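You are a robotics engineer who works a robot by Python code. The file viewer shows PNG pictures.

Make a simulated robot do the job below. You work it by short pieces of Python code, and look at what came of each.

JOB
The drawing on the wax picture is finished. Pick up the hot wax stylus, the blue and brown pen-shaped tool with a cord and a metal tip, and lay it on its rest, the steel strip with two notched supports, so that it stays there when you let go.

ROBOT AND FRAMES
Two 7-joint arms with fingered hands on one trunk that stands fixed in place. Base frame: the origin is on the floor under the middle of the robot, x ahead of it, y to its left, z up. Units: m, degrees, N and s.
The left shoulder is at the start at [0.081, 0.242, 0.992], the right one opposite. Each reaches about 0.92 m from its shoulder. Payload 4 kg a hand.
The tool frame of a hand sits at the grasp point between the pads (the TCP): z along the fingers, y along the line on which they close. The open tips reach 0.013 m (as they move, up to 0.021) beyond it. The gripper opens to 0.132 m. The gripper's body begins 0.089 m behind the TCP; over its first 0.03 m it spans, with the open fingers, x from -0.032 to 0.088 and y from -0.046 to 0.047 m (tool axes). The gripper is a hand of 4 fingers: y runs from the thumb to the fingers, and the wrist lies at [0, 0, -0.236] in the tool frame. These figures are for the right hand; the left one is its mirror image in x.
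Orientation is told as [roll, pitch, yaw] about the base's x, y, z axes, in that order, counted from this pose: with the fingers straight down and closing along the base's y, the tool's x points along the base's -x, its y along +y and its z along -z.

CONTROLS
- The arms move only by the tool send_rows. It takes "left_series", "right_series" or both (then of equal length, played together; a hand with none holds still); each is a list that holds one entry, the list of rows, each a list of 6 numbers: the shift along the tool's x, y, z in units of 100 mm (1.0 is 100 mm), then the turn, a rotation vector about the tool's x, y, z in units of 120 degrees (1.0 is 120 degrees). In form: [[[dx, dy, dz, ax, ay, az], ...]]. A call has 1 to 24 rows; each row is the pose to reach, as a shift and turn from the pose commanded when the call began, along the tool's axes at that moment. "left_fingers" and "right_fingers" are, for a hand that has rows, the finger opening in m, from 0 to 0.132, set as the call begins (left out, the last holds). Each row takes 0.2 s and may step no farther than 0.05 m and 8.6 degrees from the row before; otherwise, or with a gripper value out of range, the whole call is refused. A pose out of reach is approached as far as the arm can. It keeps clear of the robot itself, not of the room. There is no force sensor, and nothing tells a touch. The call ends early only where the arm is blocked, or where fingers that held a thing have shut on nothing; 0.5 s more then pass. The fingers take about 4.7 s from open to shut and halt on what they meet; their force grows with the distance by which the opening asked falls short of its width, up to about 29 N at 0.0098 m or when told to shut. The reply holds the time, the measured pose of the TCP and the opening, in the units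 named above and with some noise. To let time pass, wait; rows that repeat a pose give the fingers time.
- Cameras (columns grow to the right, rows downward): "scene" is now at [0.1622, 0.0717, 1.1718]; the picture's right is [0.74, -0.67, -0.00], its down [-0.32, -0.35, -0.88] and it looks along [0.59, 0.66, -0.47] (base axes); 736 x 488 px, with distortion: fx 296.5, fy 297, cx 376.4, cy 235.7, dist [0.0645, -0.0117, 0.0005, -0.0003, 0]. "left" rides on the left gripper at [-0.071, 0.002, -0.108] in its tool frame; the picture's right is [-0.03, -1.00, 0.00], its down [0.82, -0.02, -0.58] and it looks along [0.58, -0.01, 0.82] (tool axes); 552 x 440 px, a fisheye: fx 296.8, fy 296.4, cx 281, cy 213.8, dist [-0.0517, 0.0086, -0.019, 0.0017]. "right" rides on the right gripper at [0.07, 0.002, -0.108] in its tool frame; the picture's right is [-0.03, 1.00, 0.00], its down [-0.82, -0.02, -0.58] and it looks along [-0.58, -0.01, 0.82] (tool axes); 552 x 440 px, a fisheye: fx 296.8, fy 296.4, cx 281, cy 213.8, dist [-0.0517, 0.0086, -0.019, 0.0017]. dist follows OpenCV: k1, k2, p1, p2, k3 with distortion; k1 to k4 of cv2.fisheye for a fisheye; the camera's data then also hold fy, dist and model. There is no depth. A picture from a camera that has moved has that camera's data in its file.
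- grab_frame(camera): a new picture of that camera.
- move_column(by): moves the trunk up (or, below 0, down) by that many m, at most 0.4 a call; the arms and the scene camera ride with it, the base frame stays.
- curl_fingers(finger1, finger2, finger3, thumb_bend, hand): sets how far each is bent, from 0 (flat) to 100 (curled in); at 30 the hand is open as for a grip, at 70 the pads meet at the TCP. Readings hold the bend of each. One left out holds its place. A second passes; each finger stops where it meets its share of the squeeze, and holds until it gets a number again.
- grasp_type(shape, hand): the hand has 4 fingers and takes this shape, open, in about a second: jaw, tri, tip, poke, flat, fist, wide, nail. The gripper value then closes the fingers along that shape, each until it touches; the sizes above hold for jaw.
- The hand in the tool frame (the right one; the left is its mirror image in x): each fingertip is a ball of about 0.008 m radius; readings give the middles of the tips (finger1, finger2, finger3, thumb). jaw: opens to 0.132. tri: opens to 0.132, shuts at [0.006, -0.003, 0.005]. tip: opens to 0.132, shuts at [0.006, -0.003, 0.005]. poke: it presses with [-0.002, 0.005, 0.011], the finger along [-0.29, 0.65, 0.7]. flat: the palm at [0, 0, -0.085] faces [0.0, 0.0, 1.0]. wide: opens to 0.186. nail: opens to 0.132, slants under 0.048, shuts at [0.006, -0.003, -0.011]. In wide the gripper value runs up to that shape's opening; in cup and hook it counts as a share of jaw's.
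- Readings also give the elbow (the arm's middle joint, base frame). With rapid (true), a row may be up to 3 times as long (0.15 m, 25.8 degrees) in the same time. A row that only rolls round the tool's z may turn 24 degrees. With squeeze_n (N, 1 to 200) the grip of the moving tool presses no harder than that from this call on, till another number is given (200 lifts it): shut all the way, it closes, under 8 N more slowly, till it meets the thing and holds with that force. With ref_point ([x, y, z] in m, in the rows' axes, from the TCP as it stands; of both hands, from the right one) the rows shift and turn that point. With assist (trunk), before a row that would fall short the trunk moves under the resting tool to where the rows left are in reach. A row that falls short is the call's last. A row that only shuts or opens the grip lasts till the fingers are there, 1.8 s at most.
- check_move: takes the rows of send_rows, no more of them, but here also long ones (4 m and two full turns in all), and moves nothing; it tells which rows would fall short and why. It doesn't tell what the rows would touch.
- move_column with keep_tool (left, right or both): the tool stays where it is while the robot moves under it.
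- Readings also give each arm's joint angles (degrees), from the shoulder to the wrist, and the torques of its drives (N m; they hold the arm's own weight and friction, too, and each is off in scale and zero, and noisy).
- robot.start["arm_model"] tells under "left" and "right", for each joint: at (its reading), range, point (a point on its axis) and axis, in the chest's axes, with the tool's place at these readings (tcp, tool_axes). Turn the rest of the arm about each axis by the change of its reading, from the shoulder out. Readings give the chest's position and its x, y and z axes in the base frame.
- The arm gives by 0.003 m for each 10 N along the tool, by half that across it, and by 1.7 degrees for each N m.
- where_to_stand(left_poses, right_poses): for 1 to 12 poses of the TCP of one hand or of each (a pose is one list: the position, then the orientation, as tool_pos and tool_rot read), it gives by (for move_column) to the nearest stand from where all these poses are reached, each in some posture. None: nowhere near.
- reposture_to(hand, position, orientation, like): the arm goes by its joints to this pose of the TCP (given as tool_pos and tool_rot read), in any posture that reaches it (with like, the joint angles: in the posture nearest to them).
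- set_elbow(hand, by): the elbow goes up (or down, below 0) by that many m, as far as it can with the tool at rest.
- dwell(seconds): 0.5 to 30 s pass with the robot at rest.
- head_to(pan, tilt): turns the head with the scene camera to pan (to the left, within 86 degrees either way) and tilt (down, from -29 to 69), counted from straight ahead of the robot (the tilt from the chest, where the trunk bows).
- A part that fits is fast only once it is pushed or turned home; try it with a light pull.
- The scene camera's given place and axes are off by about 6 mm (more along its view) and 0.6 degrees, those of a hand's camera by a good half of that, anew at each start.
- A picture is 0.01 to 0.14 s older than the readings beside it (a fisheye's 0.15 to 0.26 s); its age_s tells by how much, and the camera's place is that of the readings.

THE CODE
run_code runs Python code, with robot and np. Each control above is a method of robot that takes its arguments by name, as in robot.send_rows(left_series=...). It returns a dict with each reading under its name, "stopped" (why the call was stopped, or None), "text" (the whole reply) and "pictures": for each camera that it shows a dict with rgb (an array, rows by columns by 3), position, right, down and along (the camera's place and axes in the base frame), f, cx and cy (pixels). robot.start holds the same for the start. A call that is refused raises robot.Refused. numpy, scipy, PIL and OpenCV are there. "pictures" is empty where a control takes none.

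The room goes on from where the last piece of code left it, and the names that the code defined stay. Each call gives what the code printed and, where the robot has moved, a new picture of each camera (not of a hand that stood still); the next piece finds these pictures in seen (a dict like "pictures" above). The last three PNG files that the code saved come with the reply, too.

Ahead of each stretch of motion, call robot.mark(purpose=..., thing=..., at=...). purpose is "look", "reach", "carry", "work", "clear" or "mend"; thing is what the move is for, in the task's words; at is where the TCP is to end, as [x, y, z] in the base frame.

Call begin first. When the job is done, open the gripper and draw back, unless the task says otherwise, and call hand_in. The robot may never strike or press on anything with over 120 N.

Request:
begin()

```text
The code runs in /workdir/runs/start0.
time: 0.0
left_tool_pos: [0.429, 0.4926, 0.9631]
left_tool_rot: [0.0, 0.2, 0.0]
left_width: 0.132
left_shape: jaw
left_bend: [30.0, 30.0, 30.0, 30.0]
left_fingertips: [[-0.0189, 0.0735, 0.0051], [0.0185, 0.0739, 0.0044], [0.0175, -0.074, 0.0051], [-0.0175, -0.0742, 0.0046]]
left_joint angles: [153.2, 79.7, -110.9, 102.2, -75.2, 115.2, -65.8]
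left_joint torques: [6.65, -7.46, 5.89, -1.7, -0.12, 0.18, -0.1]
left_elbow: [0.1465, 0.5865, 1.0556]
right_tool_pos: [0.5398, 0.0638, 1.0326]
right_tool_rot: [-0.1, 0.1, -0.1]
right_width: 0.1319
right_shape: jaw
right_bend: [30.0, 30.0, 30.0, 30.0]
right_fingertips: [[0.0179, 0.0737, 0.0052], [-0.0183, 0.074, 0.005], [-0.0175, -0.0734, 0.0047], [0.0175, -0.0742, 0.0058]]
right_joint angles: [124.6, -2.2, -71.1, 61.1, 100.9, -115.2, -20.8]
right_joint torques: [19.26, 2.14, 6.59, -0.38, 0.01, 0.0, -0.12]
right_elbow: [0.4084, -0.2003, 1.1274]
trunk travel left (down, up): [-0.222, 0.533]
chest position: [0.0636, 0.0003, 0.996]
chest axes: [[0.971, 0.0, -0.2391], [0.0, 1.0, -0.0001], [0.2391, 0.0001, 0.971]]
head pan, tilt: [48.1, 28.2]
at 0 s; pictures: scene, right, left
```

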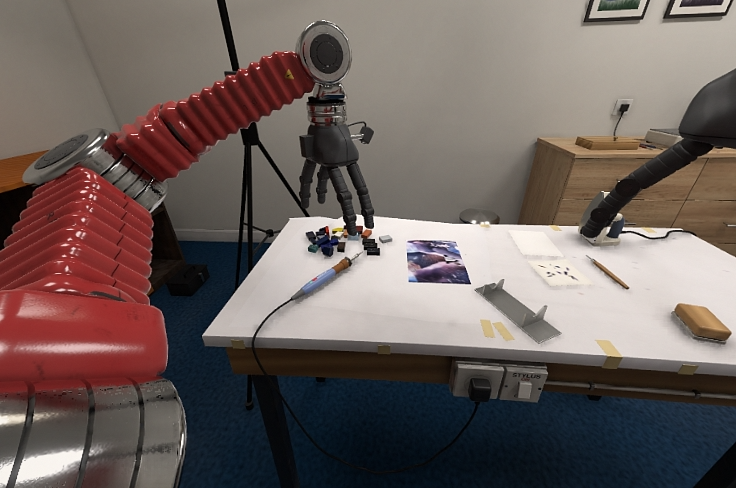

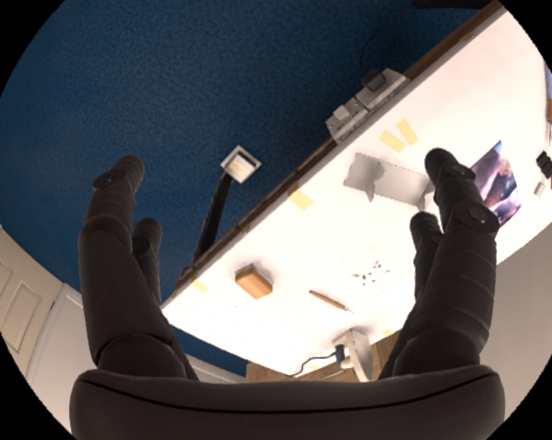

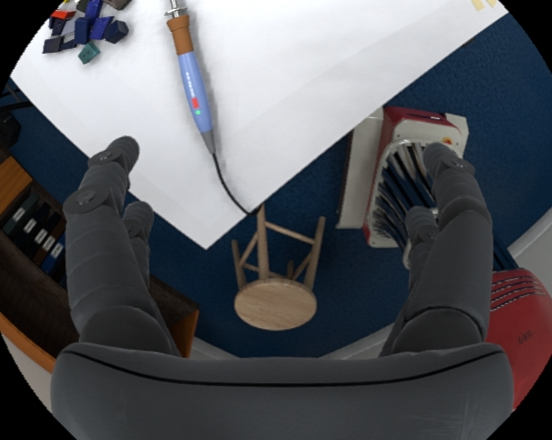

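```python
from PIL import Image
import cv2, json
S=robot.start
print(S.keys())
for k,p in S['pictures'].items():
    print(k,{a:(b if a!='rgb' else b.shape) for a,b in p.items()})
print(S['arm_model'])
def crop(p,box,s,name,gain=1.0):
    a=p['rgb'] if isinstance(p,dict) else p
    im=Image.fromarray(np.asarray(a).astype(np.uint8)).crop(box)
    im=im.resize((im.width*s,im.height*s),Image.BICUBIC); im.save(name)
P=S['pictures']
crop(P['scene'],(270,220,410,320),7,'a.png')
crop(P['scene'],(460,260,580,360),8,'b.png')
crop(P['right'],(330,130,450,230),8,'c.png')
```

```text
dict_keys(['stopped', 'text', 'time', 'left_tool_pos', 'left_tool_rot', 'left_width', 'left_shape', 'left_bend', 'left_fingertips', 'left_joint angles', 'left_joint torques', 'left_elbow', 'right_tool_pos', 'right_tool_rot', 'right_width', 'right_shape', 'right_bend', 'right_fingertips', 'right_joint angles', 'right_joint torques', 'right_elbow', 'trunk travel left (down, up)', 'chest position', 'chest axes', 'head pan, tilt', 'pictures', 'arm_model'])
scene {'position': array([0.1622, 0.0717, 1.1718]), 'right': array([ 7.438e-01, -6.684e-01, -7.000e-04]), 'down': array([-0.3167, -0.3515, -0.881 ]), 'along': array([ 0.5886,  0.6555, -0.4732]), 'f': 296.5, 'cx': 376.4, 'cy': 235.7, 'fy': 297.0, 'dist': array([ 0.0645, -0.0117,  0.0005, -0.0003,  0.    ]), 'model': 'radial', 'age_s': 0.02, 'rgb': (488, 736, 3)}
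right {'position': array([0.4707, 0.0653, 1.1417]), 'right': array([2.640e-02, 9.997e-01, 2.000e-04]), 'down': array([ 0.8156, -0.0217,  0.5781]), 'along': array([ 0.5779, -0.0151, -0.816 ]), 'f': 296.8, 'cx': 281.0, 'cy': 213.8, 'fy': 296.4, 'dist': array([-0.0517,  0.0086, -0.019 ,  0.0017]), 'model': 'fisheye', 'age_s': 0.191, 'rgb': (440, 552, 3)}
left {'position': array([0.4993, 0.4942, 1.0689]), 'right': array([ 2.810e-02, -9.996e-01, -6.000e-04]), 'down': array([-0.8155, -0.0232,  0.5783]), 'along': array([-0.578 , -0.0157, -0.8158]), 'f': 296.8, 'cx': 281.0, 'cy': 213.8, 'fy': 296.4, 'dist': array([-0.0517,  0.0086, -0.019 ,  0.0017]), 'model': 'fisheye', 'age_s': 0.245, 'rgb': (440, 552, 3)}
{'left': {'at': [153.18, 79.68, -110.95, 102.16, -75.22, 115.21, -65.81], 'range': [[-66.0, 170.0], [-23.0, 147.0], [-147.0, 147.0], [2.0, 144.0], [-164.0, 164.0], [-115.0, 115.0], [-172.0, 172.0]], 'point': [[0.0186, 0.1703, 0.0013], [0.0186, 0.2423, 0.0013], [0.0272, 0.3467, 0.0183], [0.0698, 0.585, 0.0782], [0.15, 0.5749, 0.1512], [0.3052, 0.4925, 0.2868], [0.3184, 0.4926, 0.2334]], 'axis': [[0.0, -1.0, -0.0001], [-0.8929, -0.0001, 0.4502], [-0.0806, -0.9838, -0.16], [0.6756, 0.0641, -0.7345], [-0.6994, 0.3709, -0.6109], [0.3979, 0.9122, 0.0983], [-0.2392, -0.0003, 0.971]], 'slides': [False, False, False, False, False, False, False], 'tcp': [0.3618, 0.4926, 0.0573], 'tool_axes': [[-0.971, 0.0001, -0.2392], [0.0001, 1.0, 0.0003], [0.2392, 0.0003, -0.971]]}, 'right': {'at': [124.61, -2.19, -71.09, 61.11, 100.89, -115.2, -20.77], 'range': [[-66.0, 170.0], [-23.0, 147.0], [-147.0, 147.0], [2.0, 144.0], [-164.0, 164.0], [-115.0, 115.0], [-172.0, 172.0]], 'point': [[0.0186, -0.1705, 0.0013], [0.0187, -0.2425, 0.0013], [0.1058, -0.2384, 0.0616], [0.3027, -0.1998, 0.2098], [0.3499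, -0.1245, 0.2727], [0.3964, 0.0633, 0.3815], [0.4096, 0.0633, 0.3281]], 'axis': [[0.0, -1.0, -0.0001], [0.5688, 0.0001, -0.8225], [0.8219, 0.0382, 0.5684], [-0.5279, -0.324, 0.7851], [0.2095, 0.8461, 0.49], [0.908, -0.3544, 0.2237], [0.2392, -0.0002, -0.971]], 'slides': [False, False, False, False, False, False, False], 'tcp': [0.453, 0.0633, 0.152], 'tool_axes': [[-0.971, -0.0002, -0.2392], [-0.0001, 1.0, -0.0002], [0.2392, -0.0002, -0.971]]}}
at 0 s; pictures: a.png, b.png, c.png
```

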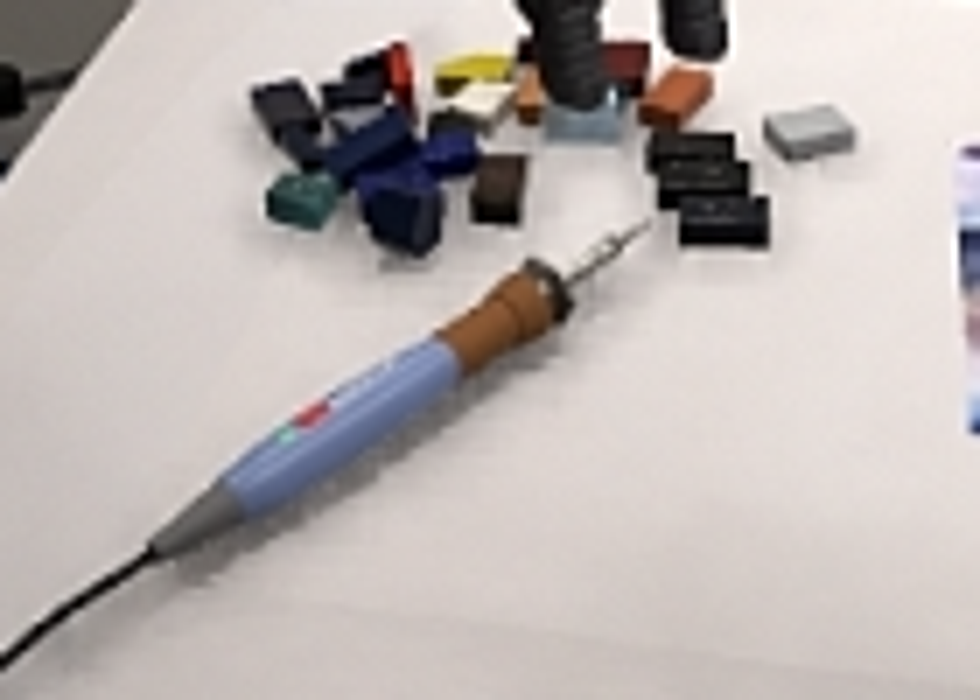

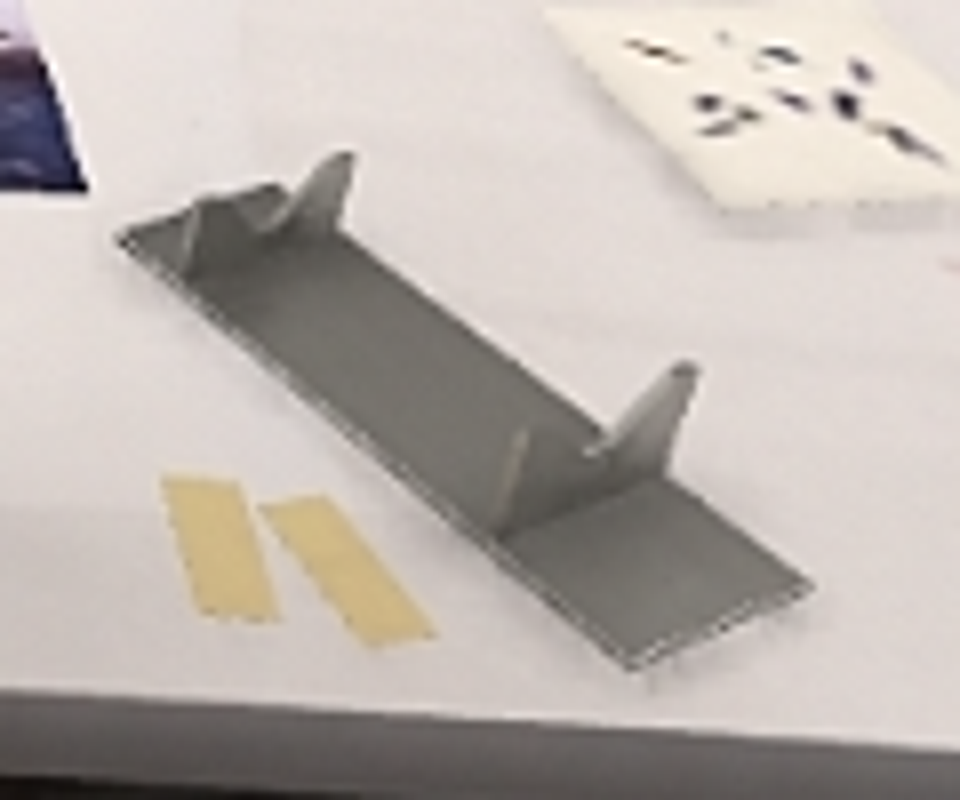

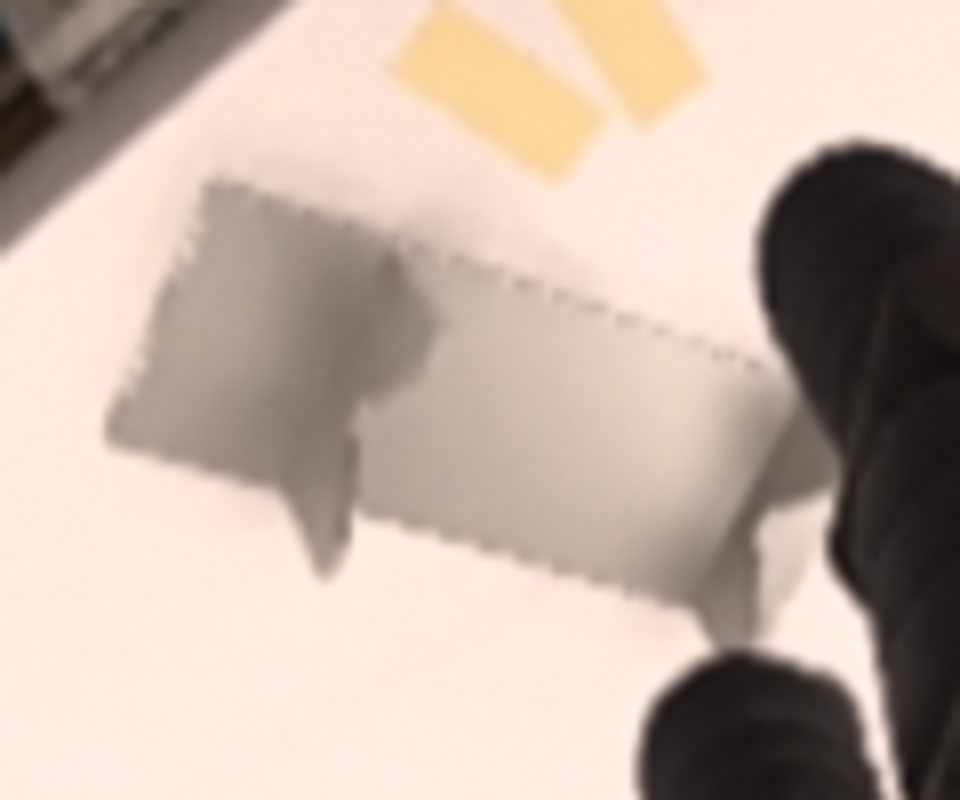

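```python
def Kmat(p): return np.array([[p['f'],0,p['cx']],[0,p['fy'],p['cy']],[0,0,1.]])
def Rc(p): return np.array([p['right'],p['down'],p['along']],float)
def ray(p,uv):
    a=np.array(uv,float).reshape(1,1,2)
    if p['model']=='fisheye': n=cv2.fisheye.undistortPoints(a,Kmat(p),np.array(p['dist'],float))
    else: n=cv2.undistortPoints(a,Kmat(p),np.array(p['dist'],float))
    d=np.array([n[0,0,0],n[0,0,1],1.])@Rc(p)
    return np.array(p['position'],float),d/np.linalg.norm(d)
def proj(p,X):
    X=np.atleast_2d(np.array(X,float)); c=(X-p['position'])@Rc(p).T
    if p['model']=='fisheye': u,_=cv2.fisheye.projectPoints(c.reshape(-1,1,3),np.zeros(3),np.zeros(3),Kmat(p),np.array(p['dist'],float))
    else: u,_=cv2.projectPoints(c.reshape(-1,1,3),np.zeros(3),np.zeros(3),Kmat(p),np.array(p['dist'],float))
    return u.reshape(-1,2)
def tri(*obs):
    A=np.zeros((3,3));b=np.zeros(3);rs=[ray(p,u) for p,u in obs]
    for o,d in rs:
        M=np.eye(3)-np.outer(d,d);A+=M;b+=M@o
    X=np.linalg.solve(A,b)
    return X,[float(np.linalg.norm(np.cross(X-o,d))) for o,d in rs]
def onz(p,uv,z):
    o,d=ray(p,uv);return o+d*(z-o[2])/d[2]
def uc(box,s,xy): return (box[0]+xy[0]/s-0.5, box[1]+xy[1]/s-0.5)
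np.set_printoptions(precision=4,suppress=True)
A_=lambda *xy:uc((270,220),7,xy); B_=lambda *xy:uc((460,260),8,xy); C_=lambda *xy:uc((330,130),8,xy)
for n,s,r in [('c near',B_(632,668),C_(210,180)),('c far',B_(815,587),C_(105,438)),('peakR far',B_(688,365),C_(325,578)),('peakR near',B_(522,430),C_(440,320)),('notchR',B_(592,452),C_(358,410)),
 ('tape',B_(372,648),C_(388,68)),('tape',B_(437,635),C_(440,0)),('tape',B_(437,635),C_(388,68)),('tape',B_(327,495),C_(558,185)),('tape',B_(260,507),C_(610,118)),('tape',B_(243,482),C_(645,128)),('tape',B_(162,476),C_(708,78))]:
    print(n,*tri((P['scene'],s),(P['right'],r)))
crop(P['left'],(130,0,290,260),4,'a.png')
crop(P['scene'],(180,200,736,488),2,'b.png')
crop(P['left'],(0,0,552,440),2,'c.png')
```

```text
c near [0.6438 0.1703 0.7406] [0.0023986533982117086, 0.0023986533982117623]
c far [0.6986 0.1532 0.7422] [0.0029280325024416834, 0.002928032502441715]
peakR far [0.7106 0.1926 0.7753] [0.0021401372573877993, 0.002140137257387985]
peakR near [0.6536 0.2066 0.7789] [0.0015996386502462462, 0.0015996386502462304]
notchR [0.6825 0.1994 0.76  ] [0.00218231556551576, 0.0021823155655158665]
tape [0.6299 0.2156 0.7152] [0.0008847495717083343, 0.0008847495717083179]
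tape [0.5968 0.1996 0.7644] [0.005871320873808651, 0.005871320873808674]
tape [0.6196 0.203  0.7411] [0.0024333913155291215, 0.0024333913155291857]
tape [0.6419 0.2411 0.7419] [0.002593238137919208, 0.0025932381379191287]
tape [0.6279 0.2507 0.7401] [0.0028109389292194156, 0.002810938929219528]
tape [0.6275 0.256  0.745 ] [0.00310184873872414, 0.0031018487387241152]
tape [0.6178 0.271  0.7413] [0.0023026754724071803, 0.002302675472407195]
at 0 s; pictures: a.png, b.png, c.png
```

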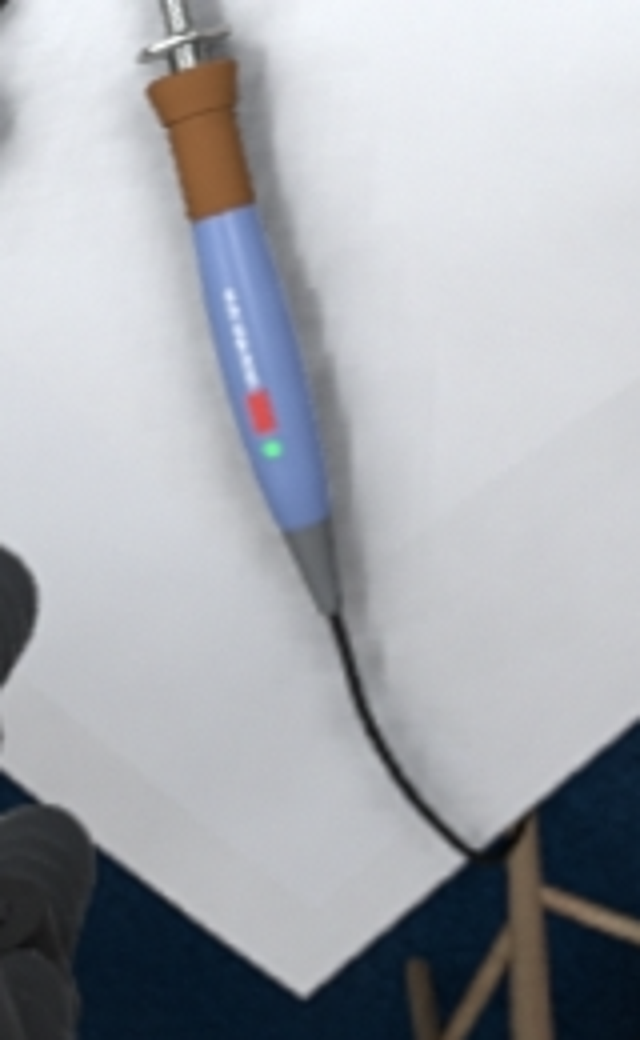

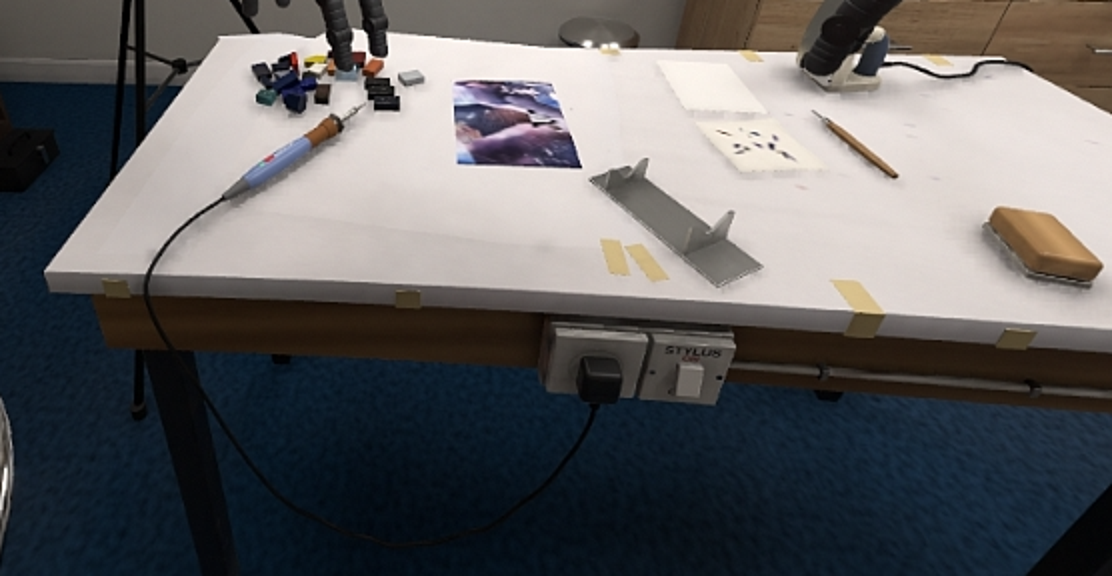

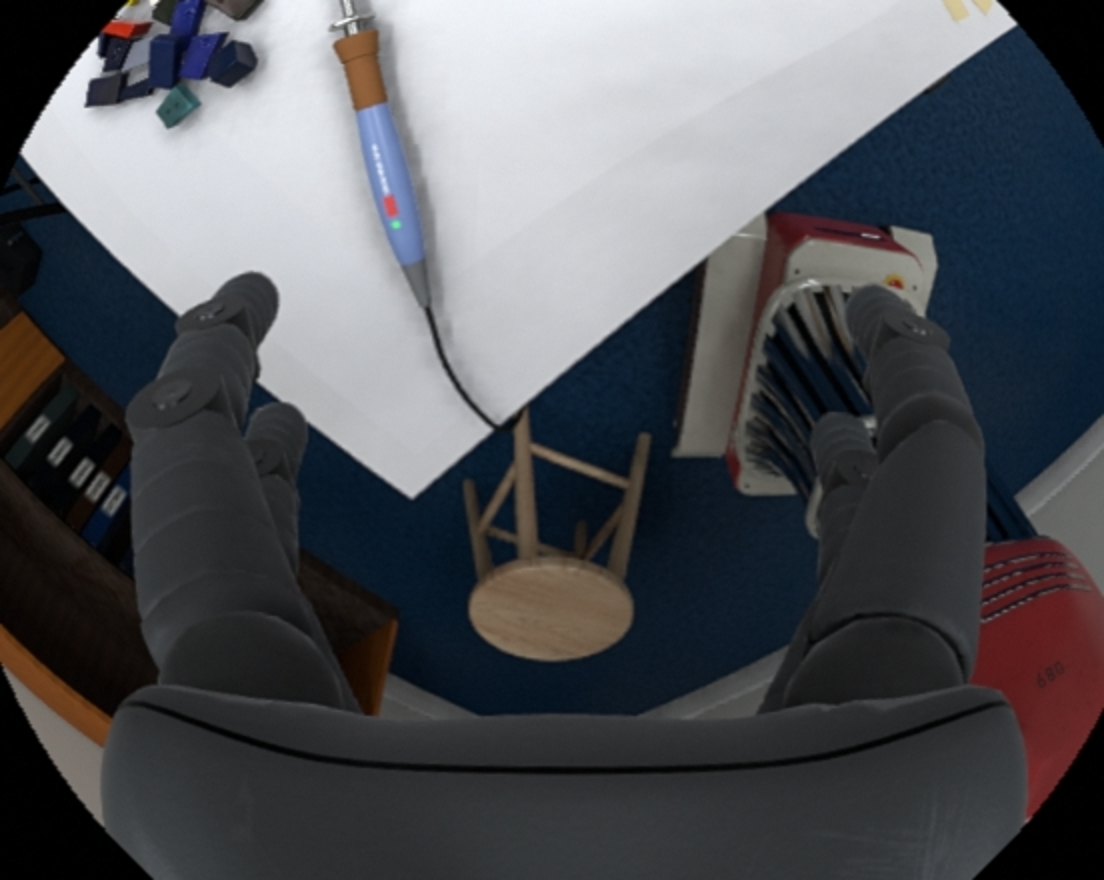

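```python
L_=lambda *xy:uc((130,0),4,xy)
sc=P['scene']
for n,s,l in [('cordend',A_(153,550),L_(334,613)),('grey/blue',A_(232,497),L_(307,525)),('led',A_(287,434),L_(272,449)),('red',A_(312,414),L_(262,412)),('blue/brown',A_(447,357),L_(223,213)),('disc',A_(550,289),L_(184,46)),('corner',uc((180,200),2,(45,272)),L_(305,998))]:
    print(n,*tri((sc,s),(P['left'],l)))
for z in (0.75,0.755):
    print('tip',onz(sc,A_(650,222),z))
for n,s in [('c1',B_(632,668)),('c2',B_(815,587)),('c3',B_(115,238)),('c4',B_(275,184)),('sL near',B_(183,277)),('sL far',B_(338,232)),('sR near',B_(497,540)),('sR far',B_(667,475))]:
    print(n,onz(sc,s,0.742))
print('notchL',tri((sc,B_(265,231)),(P['right'],C_(758,520))))
print(onz(sc,B_(265,231),0.757),onz(sc,B_(345,153),0.775),onz(sc,B_(200,200),0.775))
print('tape',tri((sc,B_(162,476)),(P['left'],(470,-0.5))))
print('plug', onz(sc,uc((180,200),2,(598,402)),0.64))
crop(P['left'],(440,0,530,50),10,'a.png')
crop(P['right'],(460,50,552,240),5,'b.png')
```

```text
cordend [0.3614 0.5701 0.7499] [0.0016938069004207722, 0.0016938069004205675]
grey/blue [0.3908 0.5753 0.7515] [0.0024027705283800535, 0.002402770528379882]
led [0.4161 0.5822 0.7592] [0.0019308246825006628, 0.0019308246825007142]
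red [0.4271 0.5842 0.7604] [0.0016240394070232353, 0.0016240394070233574]
blue/brown [0.4853 0.5947 0.7504] [0.0029689663782572597, 0.002968966378257213]
disc [0.5377 0.6052 0.7506] [0.003497703965506801, 0.0034977039655069556]
corner [0.1952 0.6014 0.7368] [0.0013658322504201158, 0.0013658322504202958]
tip [0.5984 0.6151 0.75  ]
tip [0.5932 0.6086 0.755 ]
c1 [0.6413 0.1675 0.742 ]
c2 [0.6978 0.1503 0.742 ]
c3 [0.6898 0.3271 0.742 ]
c4 [0.7469 0.3101 0.742 ]
sL near [0.6888 0.3053 0.742 ]
sL far [0.7395 0.2871 0.742 ]
sR near [0.6569 0.2045 0.742 ]
sR far [0.7097 0.1873 0.742 ]
notchL (array([0.7109, 0.2972, 0.7538]), [0.002396610516597795, 0.0023966105165976713])
[0.7049 0.2928 0.757 ] [0.7292 0.2864 0.775 ] [0.6806 0.3014 0.775 ]
tape (array([0.6014, 0.2652, 0.7504]), [0.004327755792507489, 0.004327755792507462])
plug [0.5356 0.2063 0.64  ]
at 0 s; pictures: a.png, b.png
```

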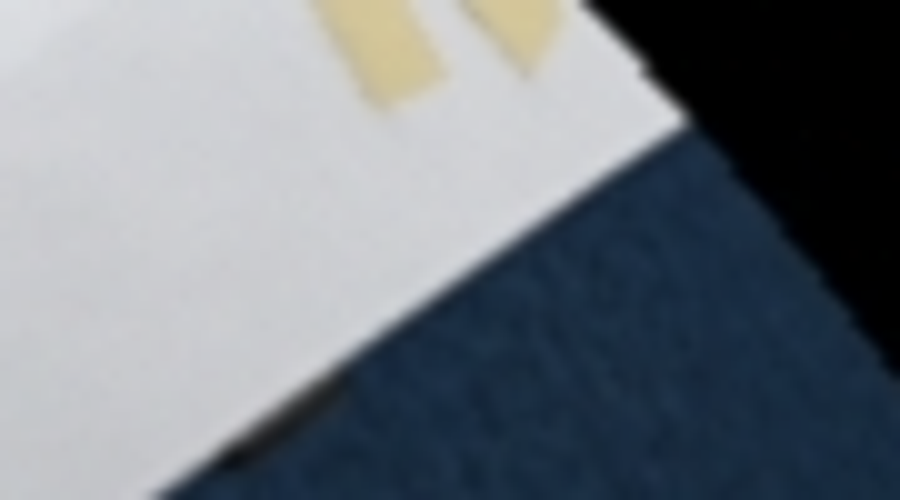

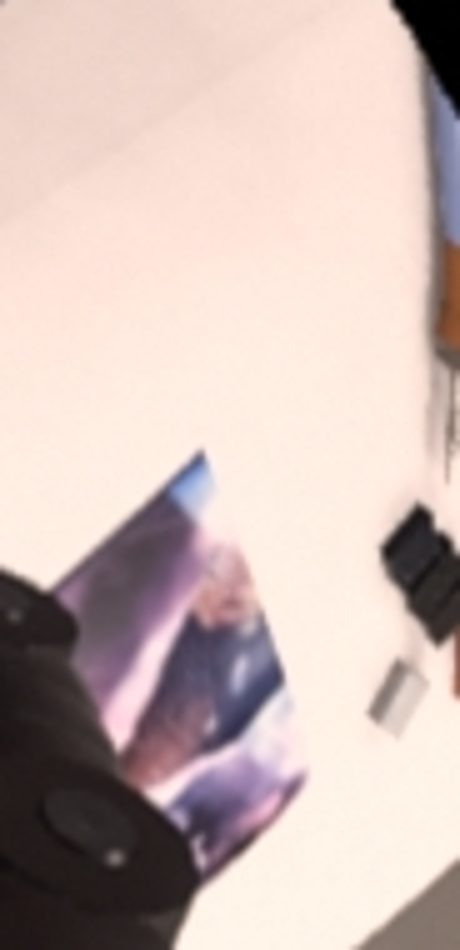

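```python
from scipy.spatial.transform import Rotation as Ro, Slerp
R0=np.diag([-1.,1,-1])
def Rt(rpy): return Ro.from_euler('xyz',rpy,degrees=True).as_matrix()@R0
cmd={'p':np.array(S['left_tool_pos'],float),'R':Rt([0,0,0])}
def rows_of(poses):
    out=[]
    for p,R in poses:
        d=cmd['R'].T@(np.array(p)-cmd['p'])/0.1
        w=Ro.from_matrix(cmd['R'].T@R).as_rotvec(degrees=True)/120
        out.append([float(x) for x in (*d,*w)])
    return out
g=[0.4546,0.5887,0.76]; pl=[0.697,0.247,0.78]
ps=[([g[0],g[1],0.83],Rt([0,0,11.3])),(g,Rt([0,0,11.3])),([g[0],g[1],0.86],Rt([0,0,11.3])),([0.56,0.40,0.88],Rt([0,0,45])),([pl[0],pl[1],0.85],Rt([0,0,73])),(pl,Rt([0,0,73])),([pl[0],pl[1],0.9],Rt([0,0,73]))]
print(robot.check_move(left_series=[rows_of(ps)])['text'])
print(robot.where_to_stand(left_poses=[g+[0,0,11.3],pl+[0,0,73],[pl[0],pl[1],0.88,0,0,73]])['text'])
for n,u in [('edge',(202,336)),('edge',(400,343)),('edge',(540,351)),('edge',(700,363)),('pic',(470.5,283.5)),('pic',(408,282)),('pic',(456,241))]:
    print(n,onz(sc,u,0.74))
```

```text
every row is in reach
left fingertips at the last pose, as now bent (base frame): [[0.63, 0.286, 0.896], [0.62, 0.251, 0.896], [0.761, 0.208, 0.896], [0.772, 0.243, 0.896]]
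by: -0.1
edge [0.1953 0.5943 0.74  ]
edge [0.4545 0.3328 0.74  ]
edge [0.6273 0.1589 0.74  ]
edge [ 0.8006 -0.0189  0.74  ]
pic [0.7053 0.3452 0.74  ]
pic [0.5998 0.4465 0.74  ]
pic [0.8525 0.4872 0.74  ]
at 0 s; pictures: scene
```

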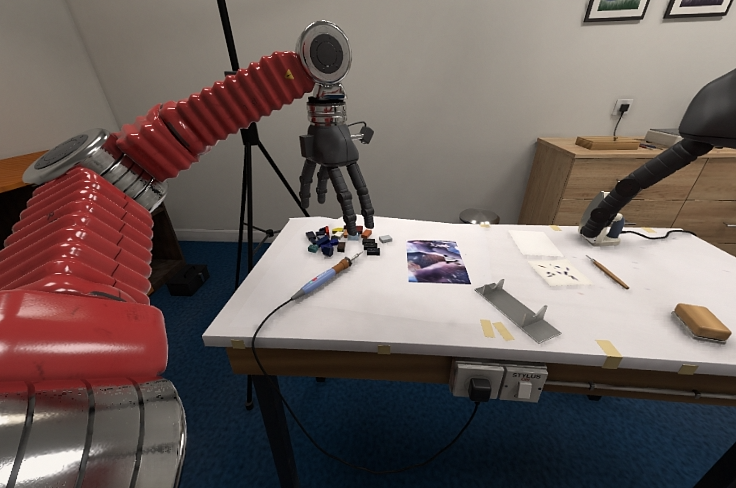

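```python
def ease(t): return t*t*(3-2*t)
def send(poses,**kw):
    r=robot.send_rows(left_series=[rows_of(poses)],**kw)
    if r['stopped'] is None:
        cmd['p']=np.array(poses[-1][0],float);cmd['R']=poses[-1][1]
    print('stopped',r['stopped'])
    for k in ('time','left_tool_pos','left_tool_rot','left_width','left_bend','left_fingertips','left_joint angles','left_joint torques','left_elbow','chest position'): print(k,r.get(k))
    return r
def bez(pts,t):
    pts=[np.array(p,float) for p in pts]
    while len(pts)>1: pts=[(1-t)*a+t*b for a,b in zip(pts,pts[1:])]
    return pts[0]
def curve(pts,R1,n):
    sl=Slerp([0,1],Ro.from_matrix([cmd['R'],R1]))
    return [(bez([cmd['p']]+list(pts),ease(i/n)),sl(ease(i/n)).as_matrix()) for i in range(1,n+1)]
def avg(cam,n=6):
    fs=[robot.grab_frame(camera=cam)['pictures'][cam] for _ in range(n)]
    p=dict(fs[-1]);p['rgb']=np.mean([f['rgb'] for f in fs],0).round().astype(np.uint8)
    for k in ('position','right','down','along'): p[k]=np.mean([f[k] for f in fs],0)
    return p
sc0=avg('scene');ri0=avg('right');le0=avg('left')
robot.mark(purpose='reach',thing='hot wax stylus',at=[0.4546,0.5887,0.815])
r=send(curve([[0.4546,0.5887,0.90],[0.4546,0.5887,0.815]],Rt([0,0,11.3]),13),left_fingers=0.05)
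```

```text
stopped None
time 3.2
left_tool_pos [0.4554, 0.5885, 0.8147]
left_tool_rot [0.1, 0.2, 10.9]
left_width 0.0504
left_bend [55.0, 55.0, 55.0, 55.0]
left_fingertips [[-0.0175, 0.0328, 0.005], [0.0178, 0.0334, 0.0054], [0.0176, -0.0333, 0.0056], [-0.0186, -0.032, 0.0056]]
left_joint angles [137.2, 86.5, -115.7, 93.2, -87.7, 97.7, -72.7]
left_joint torques [6.41, -5.91, 6.63, 0.12, -0.11, 0.22, -0.03]
left_elbow [0.1285, 0.5971, 1.0065]
chest position [0.0636, 0.0003, 0.996]
at 3 s; pictures: scene, left
```

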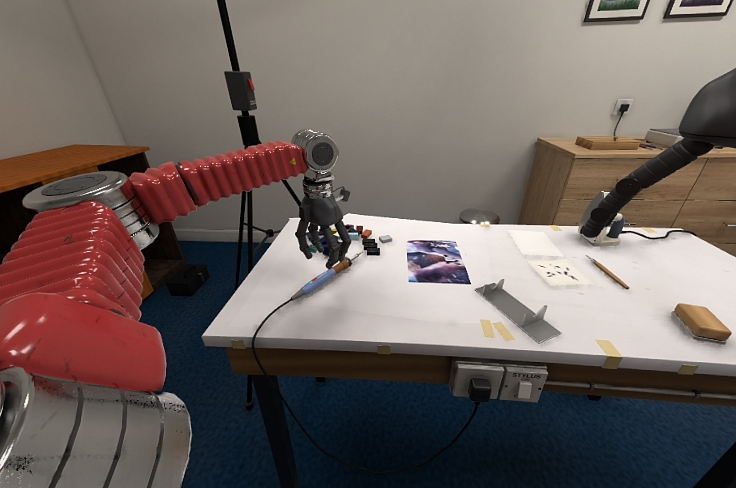

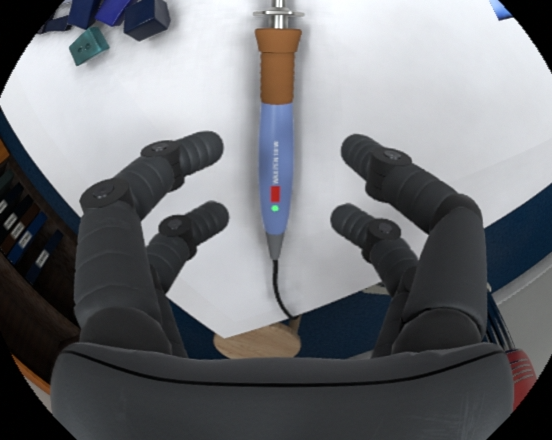

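```python
le1=avg('left');sc1=avg('scene')
print(le1['position'],le1['along'])
crop(le1,(190,0,370,280),4,'a.png')
crop(sc1,(280,210,400,310),8,'b.png')
crop(sc0,(465,270,570,350),10,'c.png')
```

```text
[0.5231 0.6028 0.9212] [-0.567  -0.1227 -0.8146]
at 3 s; pictures: a.png, b.png, c.png
```

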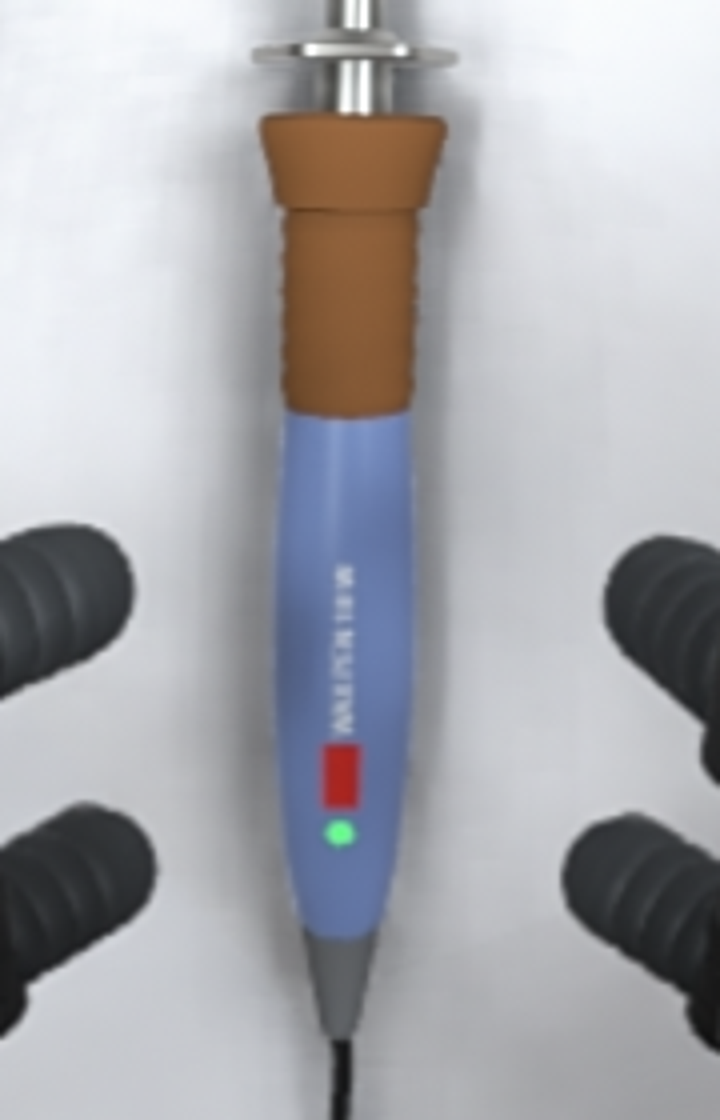

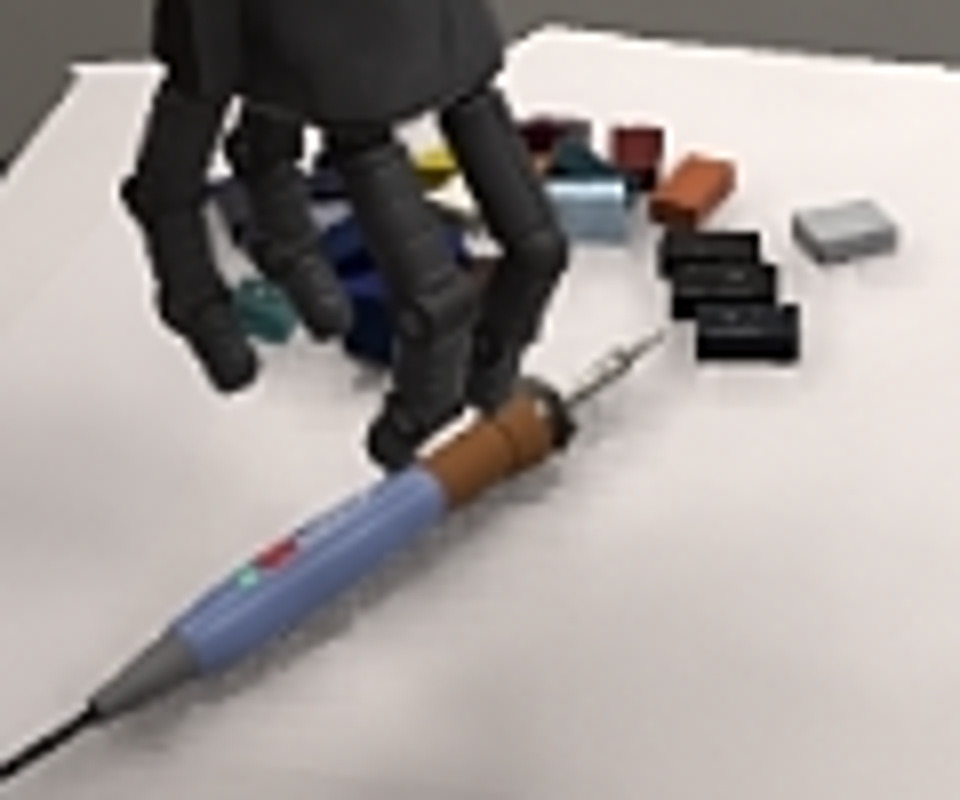

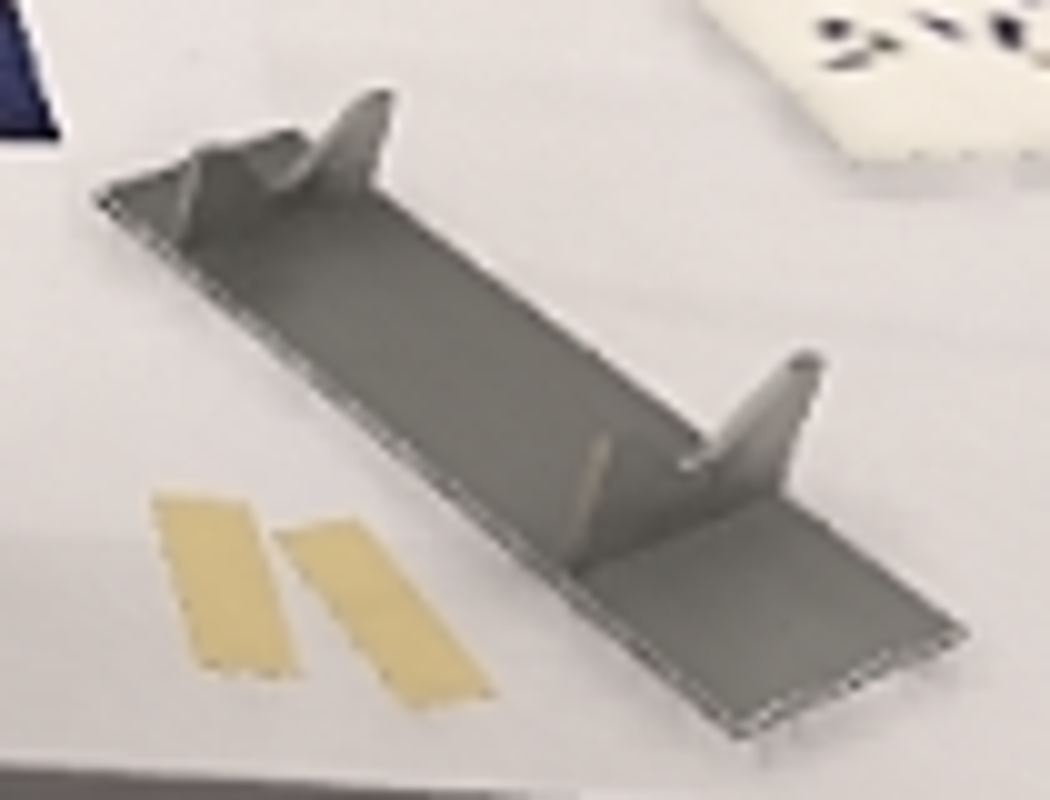

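```python
M_=lambda *xy:uc((190,0),4,xy)
for n,s,l,m in [('cordend',A_(153,550),L_(334,613),M_(341,1038)),('grey/blue',A_(232,497),L_(307,525),M_(341,930)),('led',A_(287,434),L_(272,449),M_(340,833)),('red',A_(312,414),L_(262,412),M_(341,776)),('blue/brown',A_(447,357),L_(223,213),M_(348,410)),('disc',A_(550,289),L_(184,46),M_(355,56)),('corner',uc((180,200),2,(45,272)),L_(305,998),(224,337))]:
    print(n,'LL',*tri((le0,l),(le1,m)),'\n    SL',*tri((sc0,s),(le1,m)))
for n,a,b in [('disc',(251,55),(459,58)),('flare',(261,122),(447,124)),('neck',(283,300),(415,302)),('bb',(286,415),(411,417)),('b1',(280,520),(414,522)),('b2',(276,640),(414,642)),('b3',(279,740),(410,742)),('b4',(288,840),(398,842)),('gb',(303,928),(380,930))]:
    a=onz(le1,M_(*a),0.751);b=onz(le1,M_(*b),0.751);print(n,(a+b)/2,np.linalg.norm(a-b), 's',np.linalg.norm((a+b)/2-onz(le1,M_(341,1038),0.751)))
Rm=Rt(r['left_tool_rot']);tips=np.array([[-.018,.0332,.005],[.018,.0332,.005],[.018,-.0332,.005],[-.018,-.0332,.005]])@Rm.T+r['left_tool_pos']
print((proj(le1,tips)+.5-[190,0])*4)
print((proj(sc1,tips)+.5-[280,210])*8)
```

```text
cordend LL [0.3594 0.5719 0.7495] [0.000571178256289208, 0.0005711782562891312] 
    SL [0.3614 0.571  0.7497] [0.0022280730786979033, 0.002228073078697829]
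grey/blue LL [0.3882 0.5777 0.751 ] [0.0006668019638652682, 0.0006668019638651332] 
    SL [0.3907 0.5764 0.7513] [0.0030452912821856627, 0.0030452912821854698]
led LL [0.4146 0.5836 0.7596] [0.00013080900216903794, 0.00013080900216915829] 
    SL [0.4161 0.5824 0.7591] [0.002060433730207833, 0.002060433730207875]
red LL [0.4256 0.5857 0.7599] [0.00015415100989187228, 0.00015415100989192492] 
    SL [0.4272 0.5848 0.7601] [0.001780374668340293, 0.0017803746683404205]
blue/brown LL [0.4827 0.5967 0.7521] [0.0005434776440895782, 0.0005434776440894968] 
    SL [0.4846 0.5947 0.7504] [0.003458783096184119, 0.0034587830961840937]
disc LL [0.5351 0.6074 0.7513] [3.530278702094102e-05, 3.530278702067914e-05] 
    SL [0.538  0.6055 0.7494] [0.003430204159481185, 0.0034302041594811523]
corner LL [0.1901 0.6036 0.7326] [0.0002666274689280252, 0.00026662746892788575] 
    SL [0.1958 0.6029 0.7349] [0.0007551156110369844, 0.0007551156110371302]
disc [0.5353 0.6075 0.751 ] 0.028351507030092555 s 0.1785108167284819
flare [0.5251 0.6054 0.751 ] 0.025505022795727094 s 0.16811910926368992
neck [0.4984 0.6003 0.751 ] 0.018651482316283625 s 0.14095225580515633
bb [0.4811 0.5966 0.751 ] 0.01819115867242792 s 0.1232780533652148
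b1 [0.4648 0.5933 0.751 ] 0.020173556491212268 s 0.10657070340901897
b2 [0.4449 0.5894 0.751 ] 0.021777750048328087 s 0.08629137441299072
b3 [0.4269 0.5857 0.751 ] 0.021659103101838016 s 0.06797014098936867
b4 [0.4072 0.5818 0.751 ] 0.01919933925717872 s 0.047827222317185294
gb [0.3878 0.5781 0.751 ] 0.014198580914128331 s 0.02807620479871041
[[ 52.8787 632.5497]
 [ 85.9474 903.733 ]
 [631.5828 915.4816]
 [680.0747 647.7349]]
[[299.2733 303.9701]
 [205.7928 354.3549]
 [368.8165 431.5083]
 [460.6528 375.6426]]
at 3 s; pictures: none, as the robot has not moved
```

```python
from PIL import ImageDraw
def sphere_outline(p,C,rad,n=36):
    v=C-p['position'];D=np.linalg.norm(v);v/=D
    a=np.cross(v,[0.3,0.5,0.1]);a/=np.linalg.norm(a);b=np.cross(v,a)
    t=np.linspace(0,2*np.pi,n);rr=rad*np.sqrt(1-(rad/D)**2)
    return proj(p,C-v*rad**2/D+rr*(np.outer(np.cos(t),a)+np.outer(np.sin(t),b)))
def overlay(p,box,s,name,lines=(),pts=(),gamma=1):
    a=(255*(p['rgb']/255.)**gamma).astype(np.uint8)
    im=Image.fromarray(a).crop(box);im=im.resize((im.width*s,im.height*s),Image.BICUBIC);d=ImageDraw.Draw(im)
    for L in lines: d.line([tuple((u+.5-box[:2])*s) for u in L],fill=(0,255,0))
    for u in pts:
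        x,y=(np.array(u)+.5-box[:2])*s;d.ellipse([x-3,y-3,x+3,y+3],fill=(255,0,0))
    im.save(name)
def tipsw(pos,rot,h): return np.array([[-.018,h,.005],[.018,h,.005],[.018,-h,.005],[-.018,-h,.005]])@Rt(rot).T+pos
t0=tipsw(S['left_tool_pos'],[0,0.1,0],0.074)
overlay(le0,(90,120,470,250),3,'a.png',[sphere_outline(le0,c,0.008) for c in t0],gamma=.6)
overlay(le1,(160,115,410,250),5,'b.png',[sphere_outline(le1,c,0.008) for c in tips],gamma=.6)
tr=tipsw(S['right_tool_pos'],[0,0,0],0.074)
overlay(ri0,(90,130,480,260),3,'c.png',[sphere_outline(ri0,c,0.008) for c in tr],gamma=.6)
print(le0['position'],ri0['position'])
```

```text
[0.4993 0.4942 1.0689] [0.4707 0.0653 1.1417]
at 3 s; pictures: a.png, b.png, c.png
```

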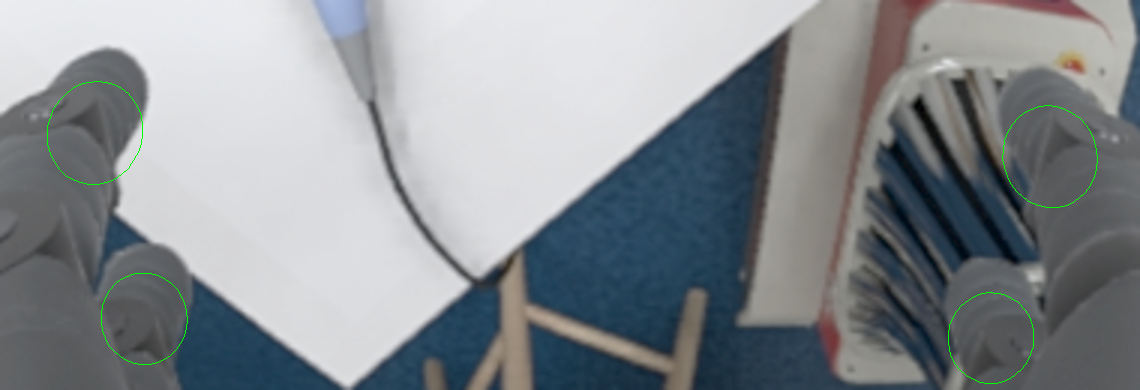

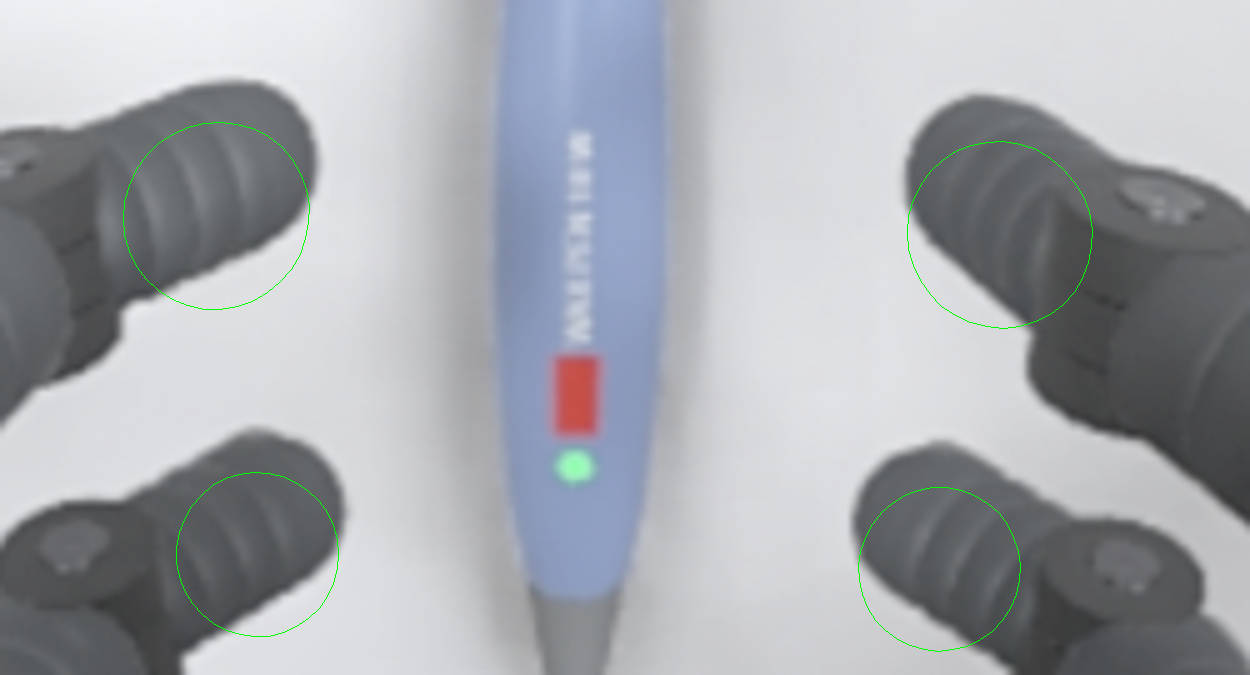

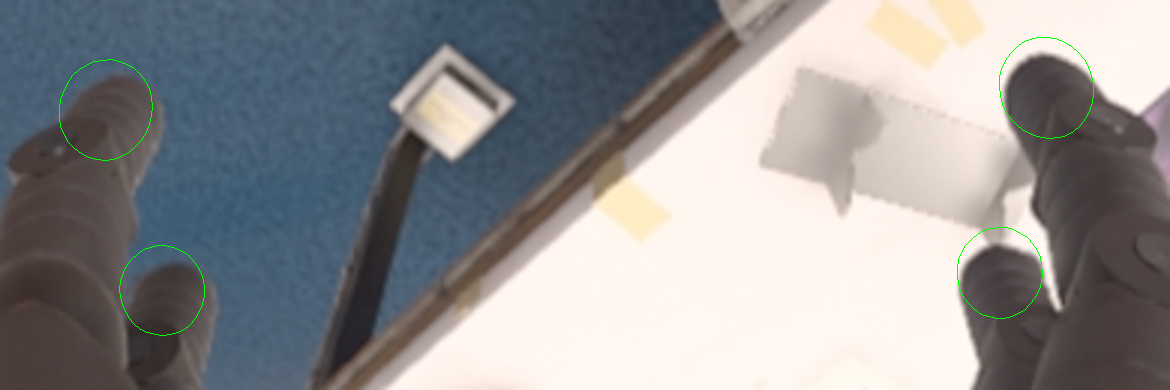

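```python
from scipy.optimize import least_squares
def corr(p,e):
    q=dict(p);R=Rc(p);q['position']=np.array(p['position'])+e[:3]@R
    R2=Ro.from_rotvec(e[3:6]).as_matrix().T@R
    q['right'],q['down'],q['along']=R2;return q
views={'sc':(sc0,0),'ri':(ri0,1),'l0':(le0,2),'l1':(le1,2)}
known=[]
for c,u in zip(t0,[(103,95),(151,286),(987,300),(1045,117)]): known.append(('l0',c,uc((90,120),3,u),1.5))
for c,u in zip(tips,[(232,166),(270,507),(929,519),(991,182)]): known.append(('l1',c,uc((160,115),5,u),1.5))
for c,u in zip(tips,[(327,315),(232,368),(392,445),(487,390)]): known.append(('sc',c,uc((280,210),8,u),0.6))
pr=proj(ri0,tr)
for u in [(118,122),(1050,102),(175,306),(1002,288)]:
    u=uc((90,130),3,u);known.append(('ri',tr[np.argmin(np.linalg.norm(pr-u,axis=1))],u,1.5))
D_=lambda *xy:uc((465,270),10,xy); E_=lambda *xy:uc((440,0),10,xy); F_=lambda *xy:uc((460,50),5,xy)
feat={
'cordend':dict(sc=A_(153,550),l0=L_(334,613),l1=M_(341,1038)),
'led':dict(sc=A_(287,434),l0=L_(272,449),l1=M_(340,833)),
'red':dict(sc=A_(312,414),l0=L_(262,412),l1=M_(341,776)),
'disc':dict(sc=A_(550,289),l0=L_(184,46),l1=M_(355,56)),
'Tcorner':dict(sc=uc((180,200),2,(45,272)),l0=L_(305,998),l1=(224,337)),
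'c1':dict(sc=D_(738,738),ri=C_(210,180)),
'c2':dict(sc=D_(968,634),ri=C_(105,438)),
'peakRfar':dict(sc=D_(808,355),ri=C_(325,578)),
'peakRnear':dict(sc=D_(604,437),ri=C_(440,320)),
'notchR':dict(sc=D_(692,466),ri=C_(358,410)),
'notchL':dict(sc=D_(281,189),ri=C_(758,520)),
'Ttape1':dict(sc=D_(497,694),ri=C_(388,68)),
'Ttape2':dict(sc=D_(358,518),ri=C_(558,185)),
'Ttape3':dict(sc=D_(273,533),ri=C_(610,118)),
'Ttape4':dict(sc=D_(152,494),ri=C_(708,78)),
'Ttape5':dict(sc=D_(203,669),l0=E_(380,115)),
'Ttape6':dict(sc=D_(300,677),l0=E_(450,80)),
'Ttape7':dict(sc=D_(415,710),l0=E_(530,80)),
'Tpic1':dict(sc=(408,282),ri=F_(203,449)),
}
def BA(verbose=True):
    names=list(feat)
    X0=[tri(*[(views[v][0],u) for v,u in feat[n].items()])[0] for n in names]
    sig=np.array([[.0035,.0035,.006,.006,.006,.006],[.002,.002,.003,.0035,.0035,.0035],[.002,.002,.003,.0035,.0035,.0035]])
    def res(x):
        E=x[:18].reshape(3,6);zt=x[18];X=x[19:].reshape(-1,3)
        V={k:corr(p,E[i]) for k,(p,i) in views.items()}
        o=list((E/sig).ravel())
        for v,c,u,s in known:o+=list((proj(V[v],c)[0]-u)/s)
        for n,c in zip(names,X):
            for v,u in feat[n].items():o+=list((proj(V[v],c)[0]-u)/(0.5 if v=='sc' else 0.9))
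            if n[0]=='T':o.append((c[2]-zt)/0.0005)
        return np.array(o)
    s=least_squares(res,np.r_[np.zeros(18),0.74,np.ravel(X0)],x_scale=0.001,loss='soft_l1')
    E=s.x[:18].reshape(3,6);X=dict(zip(names,s.x[19:].reshape(-1,3)))
    C=np.linalg.inv(s.jac.T@s.jac)
    if verbose:
        print(E,'table',s.x[18],'+-',np.sqrt(C[18,18]),'rms',np.sqrt(np.mean(s.fun**2)),np.abs(s.fun).max())
        for n in names:print(n,X[n])
    return E,s.x[18],X
E,zt,X=BA()
```

```text
[[-0.0012 -0.001  -0.0053  0.0039 -0.0073  0.0015]
 [-0.0015 -0.0022 -0.0018 -0.0014  0.0007  0.0006]
 [-0.0001  0.0051 -0.0022 -0.0027 -0.0011  0.0036]] table 0.7396182262509166 +- 0.0010874434752179112 rms 0.5058876452725747 2.548302907554273
cordend [0.3559 0.5718 0.7547]
led [0.411  0.5833 0.7643]
red [0.4223 0.5854 0.7651]
disc [0.5319 0.6065 0.7565]
Tcorner [0.1889 0.604  0.7397]
c1 [0.6427 0.172  0.7393]
c2 [0.6972 0.1545 0.7422]
peakRfar [0.7096 0.1949 0.7752]
peakRnear [0.6518 0.2084 0.7796]
notchR [0.6811 0.201  0.76  ]
notchL [0.7115 0.3011 0.7519]
Ttape1 [0.619  0.2049 0.7397]
Ttape2 [0.642  0.244  0.7397]
Ttape3 [0.6263 0.253  0.7396]
Ttape4 [0.6172 0.2741 0.7396]
Ttape5 [0.5842 0.2436 0.7395]
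Ttape6 [0.596  0.2306 0.7396]
Ttape7 [0.6047 0.213  0.7396]
Tpic1 [0.5995 0.4547 0.7396]
at 3 s; pictures: none, as the robot has not moved
```

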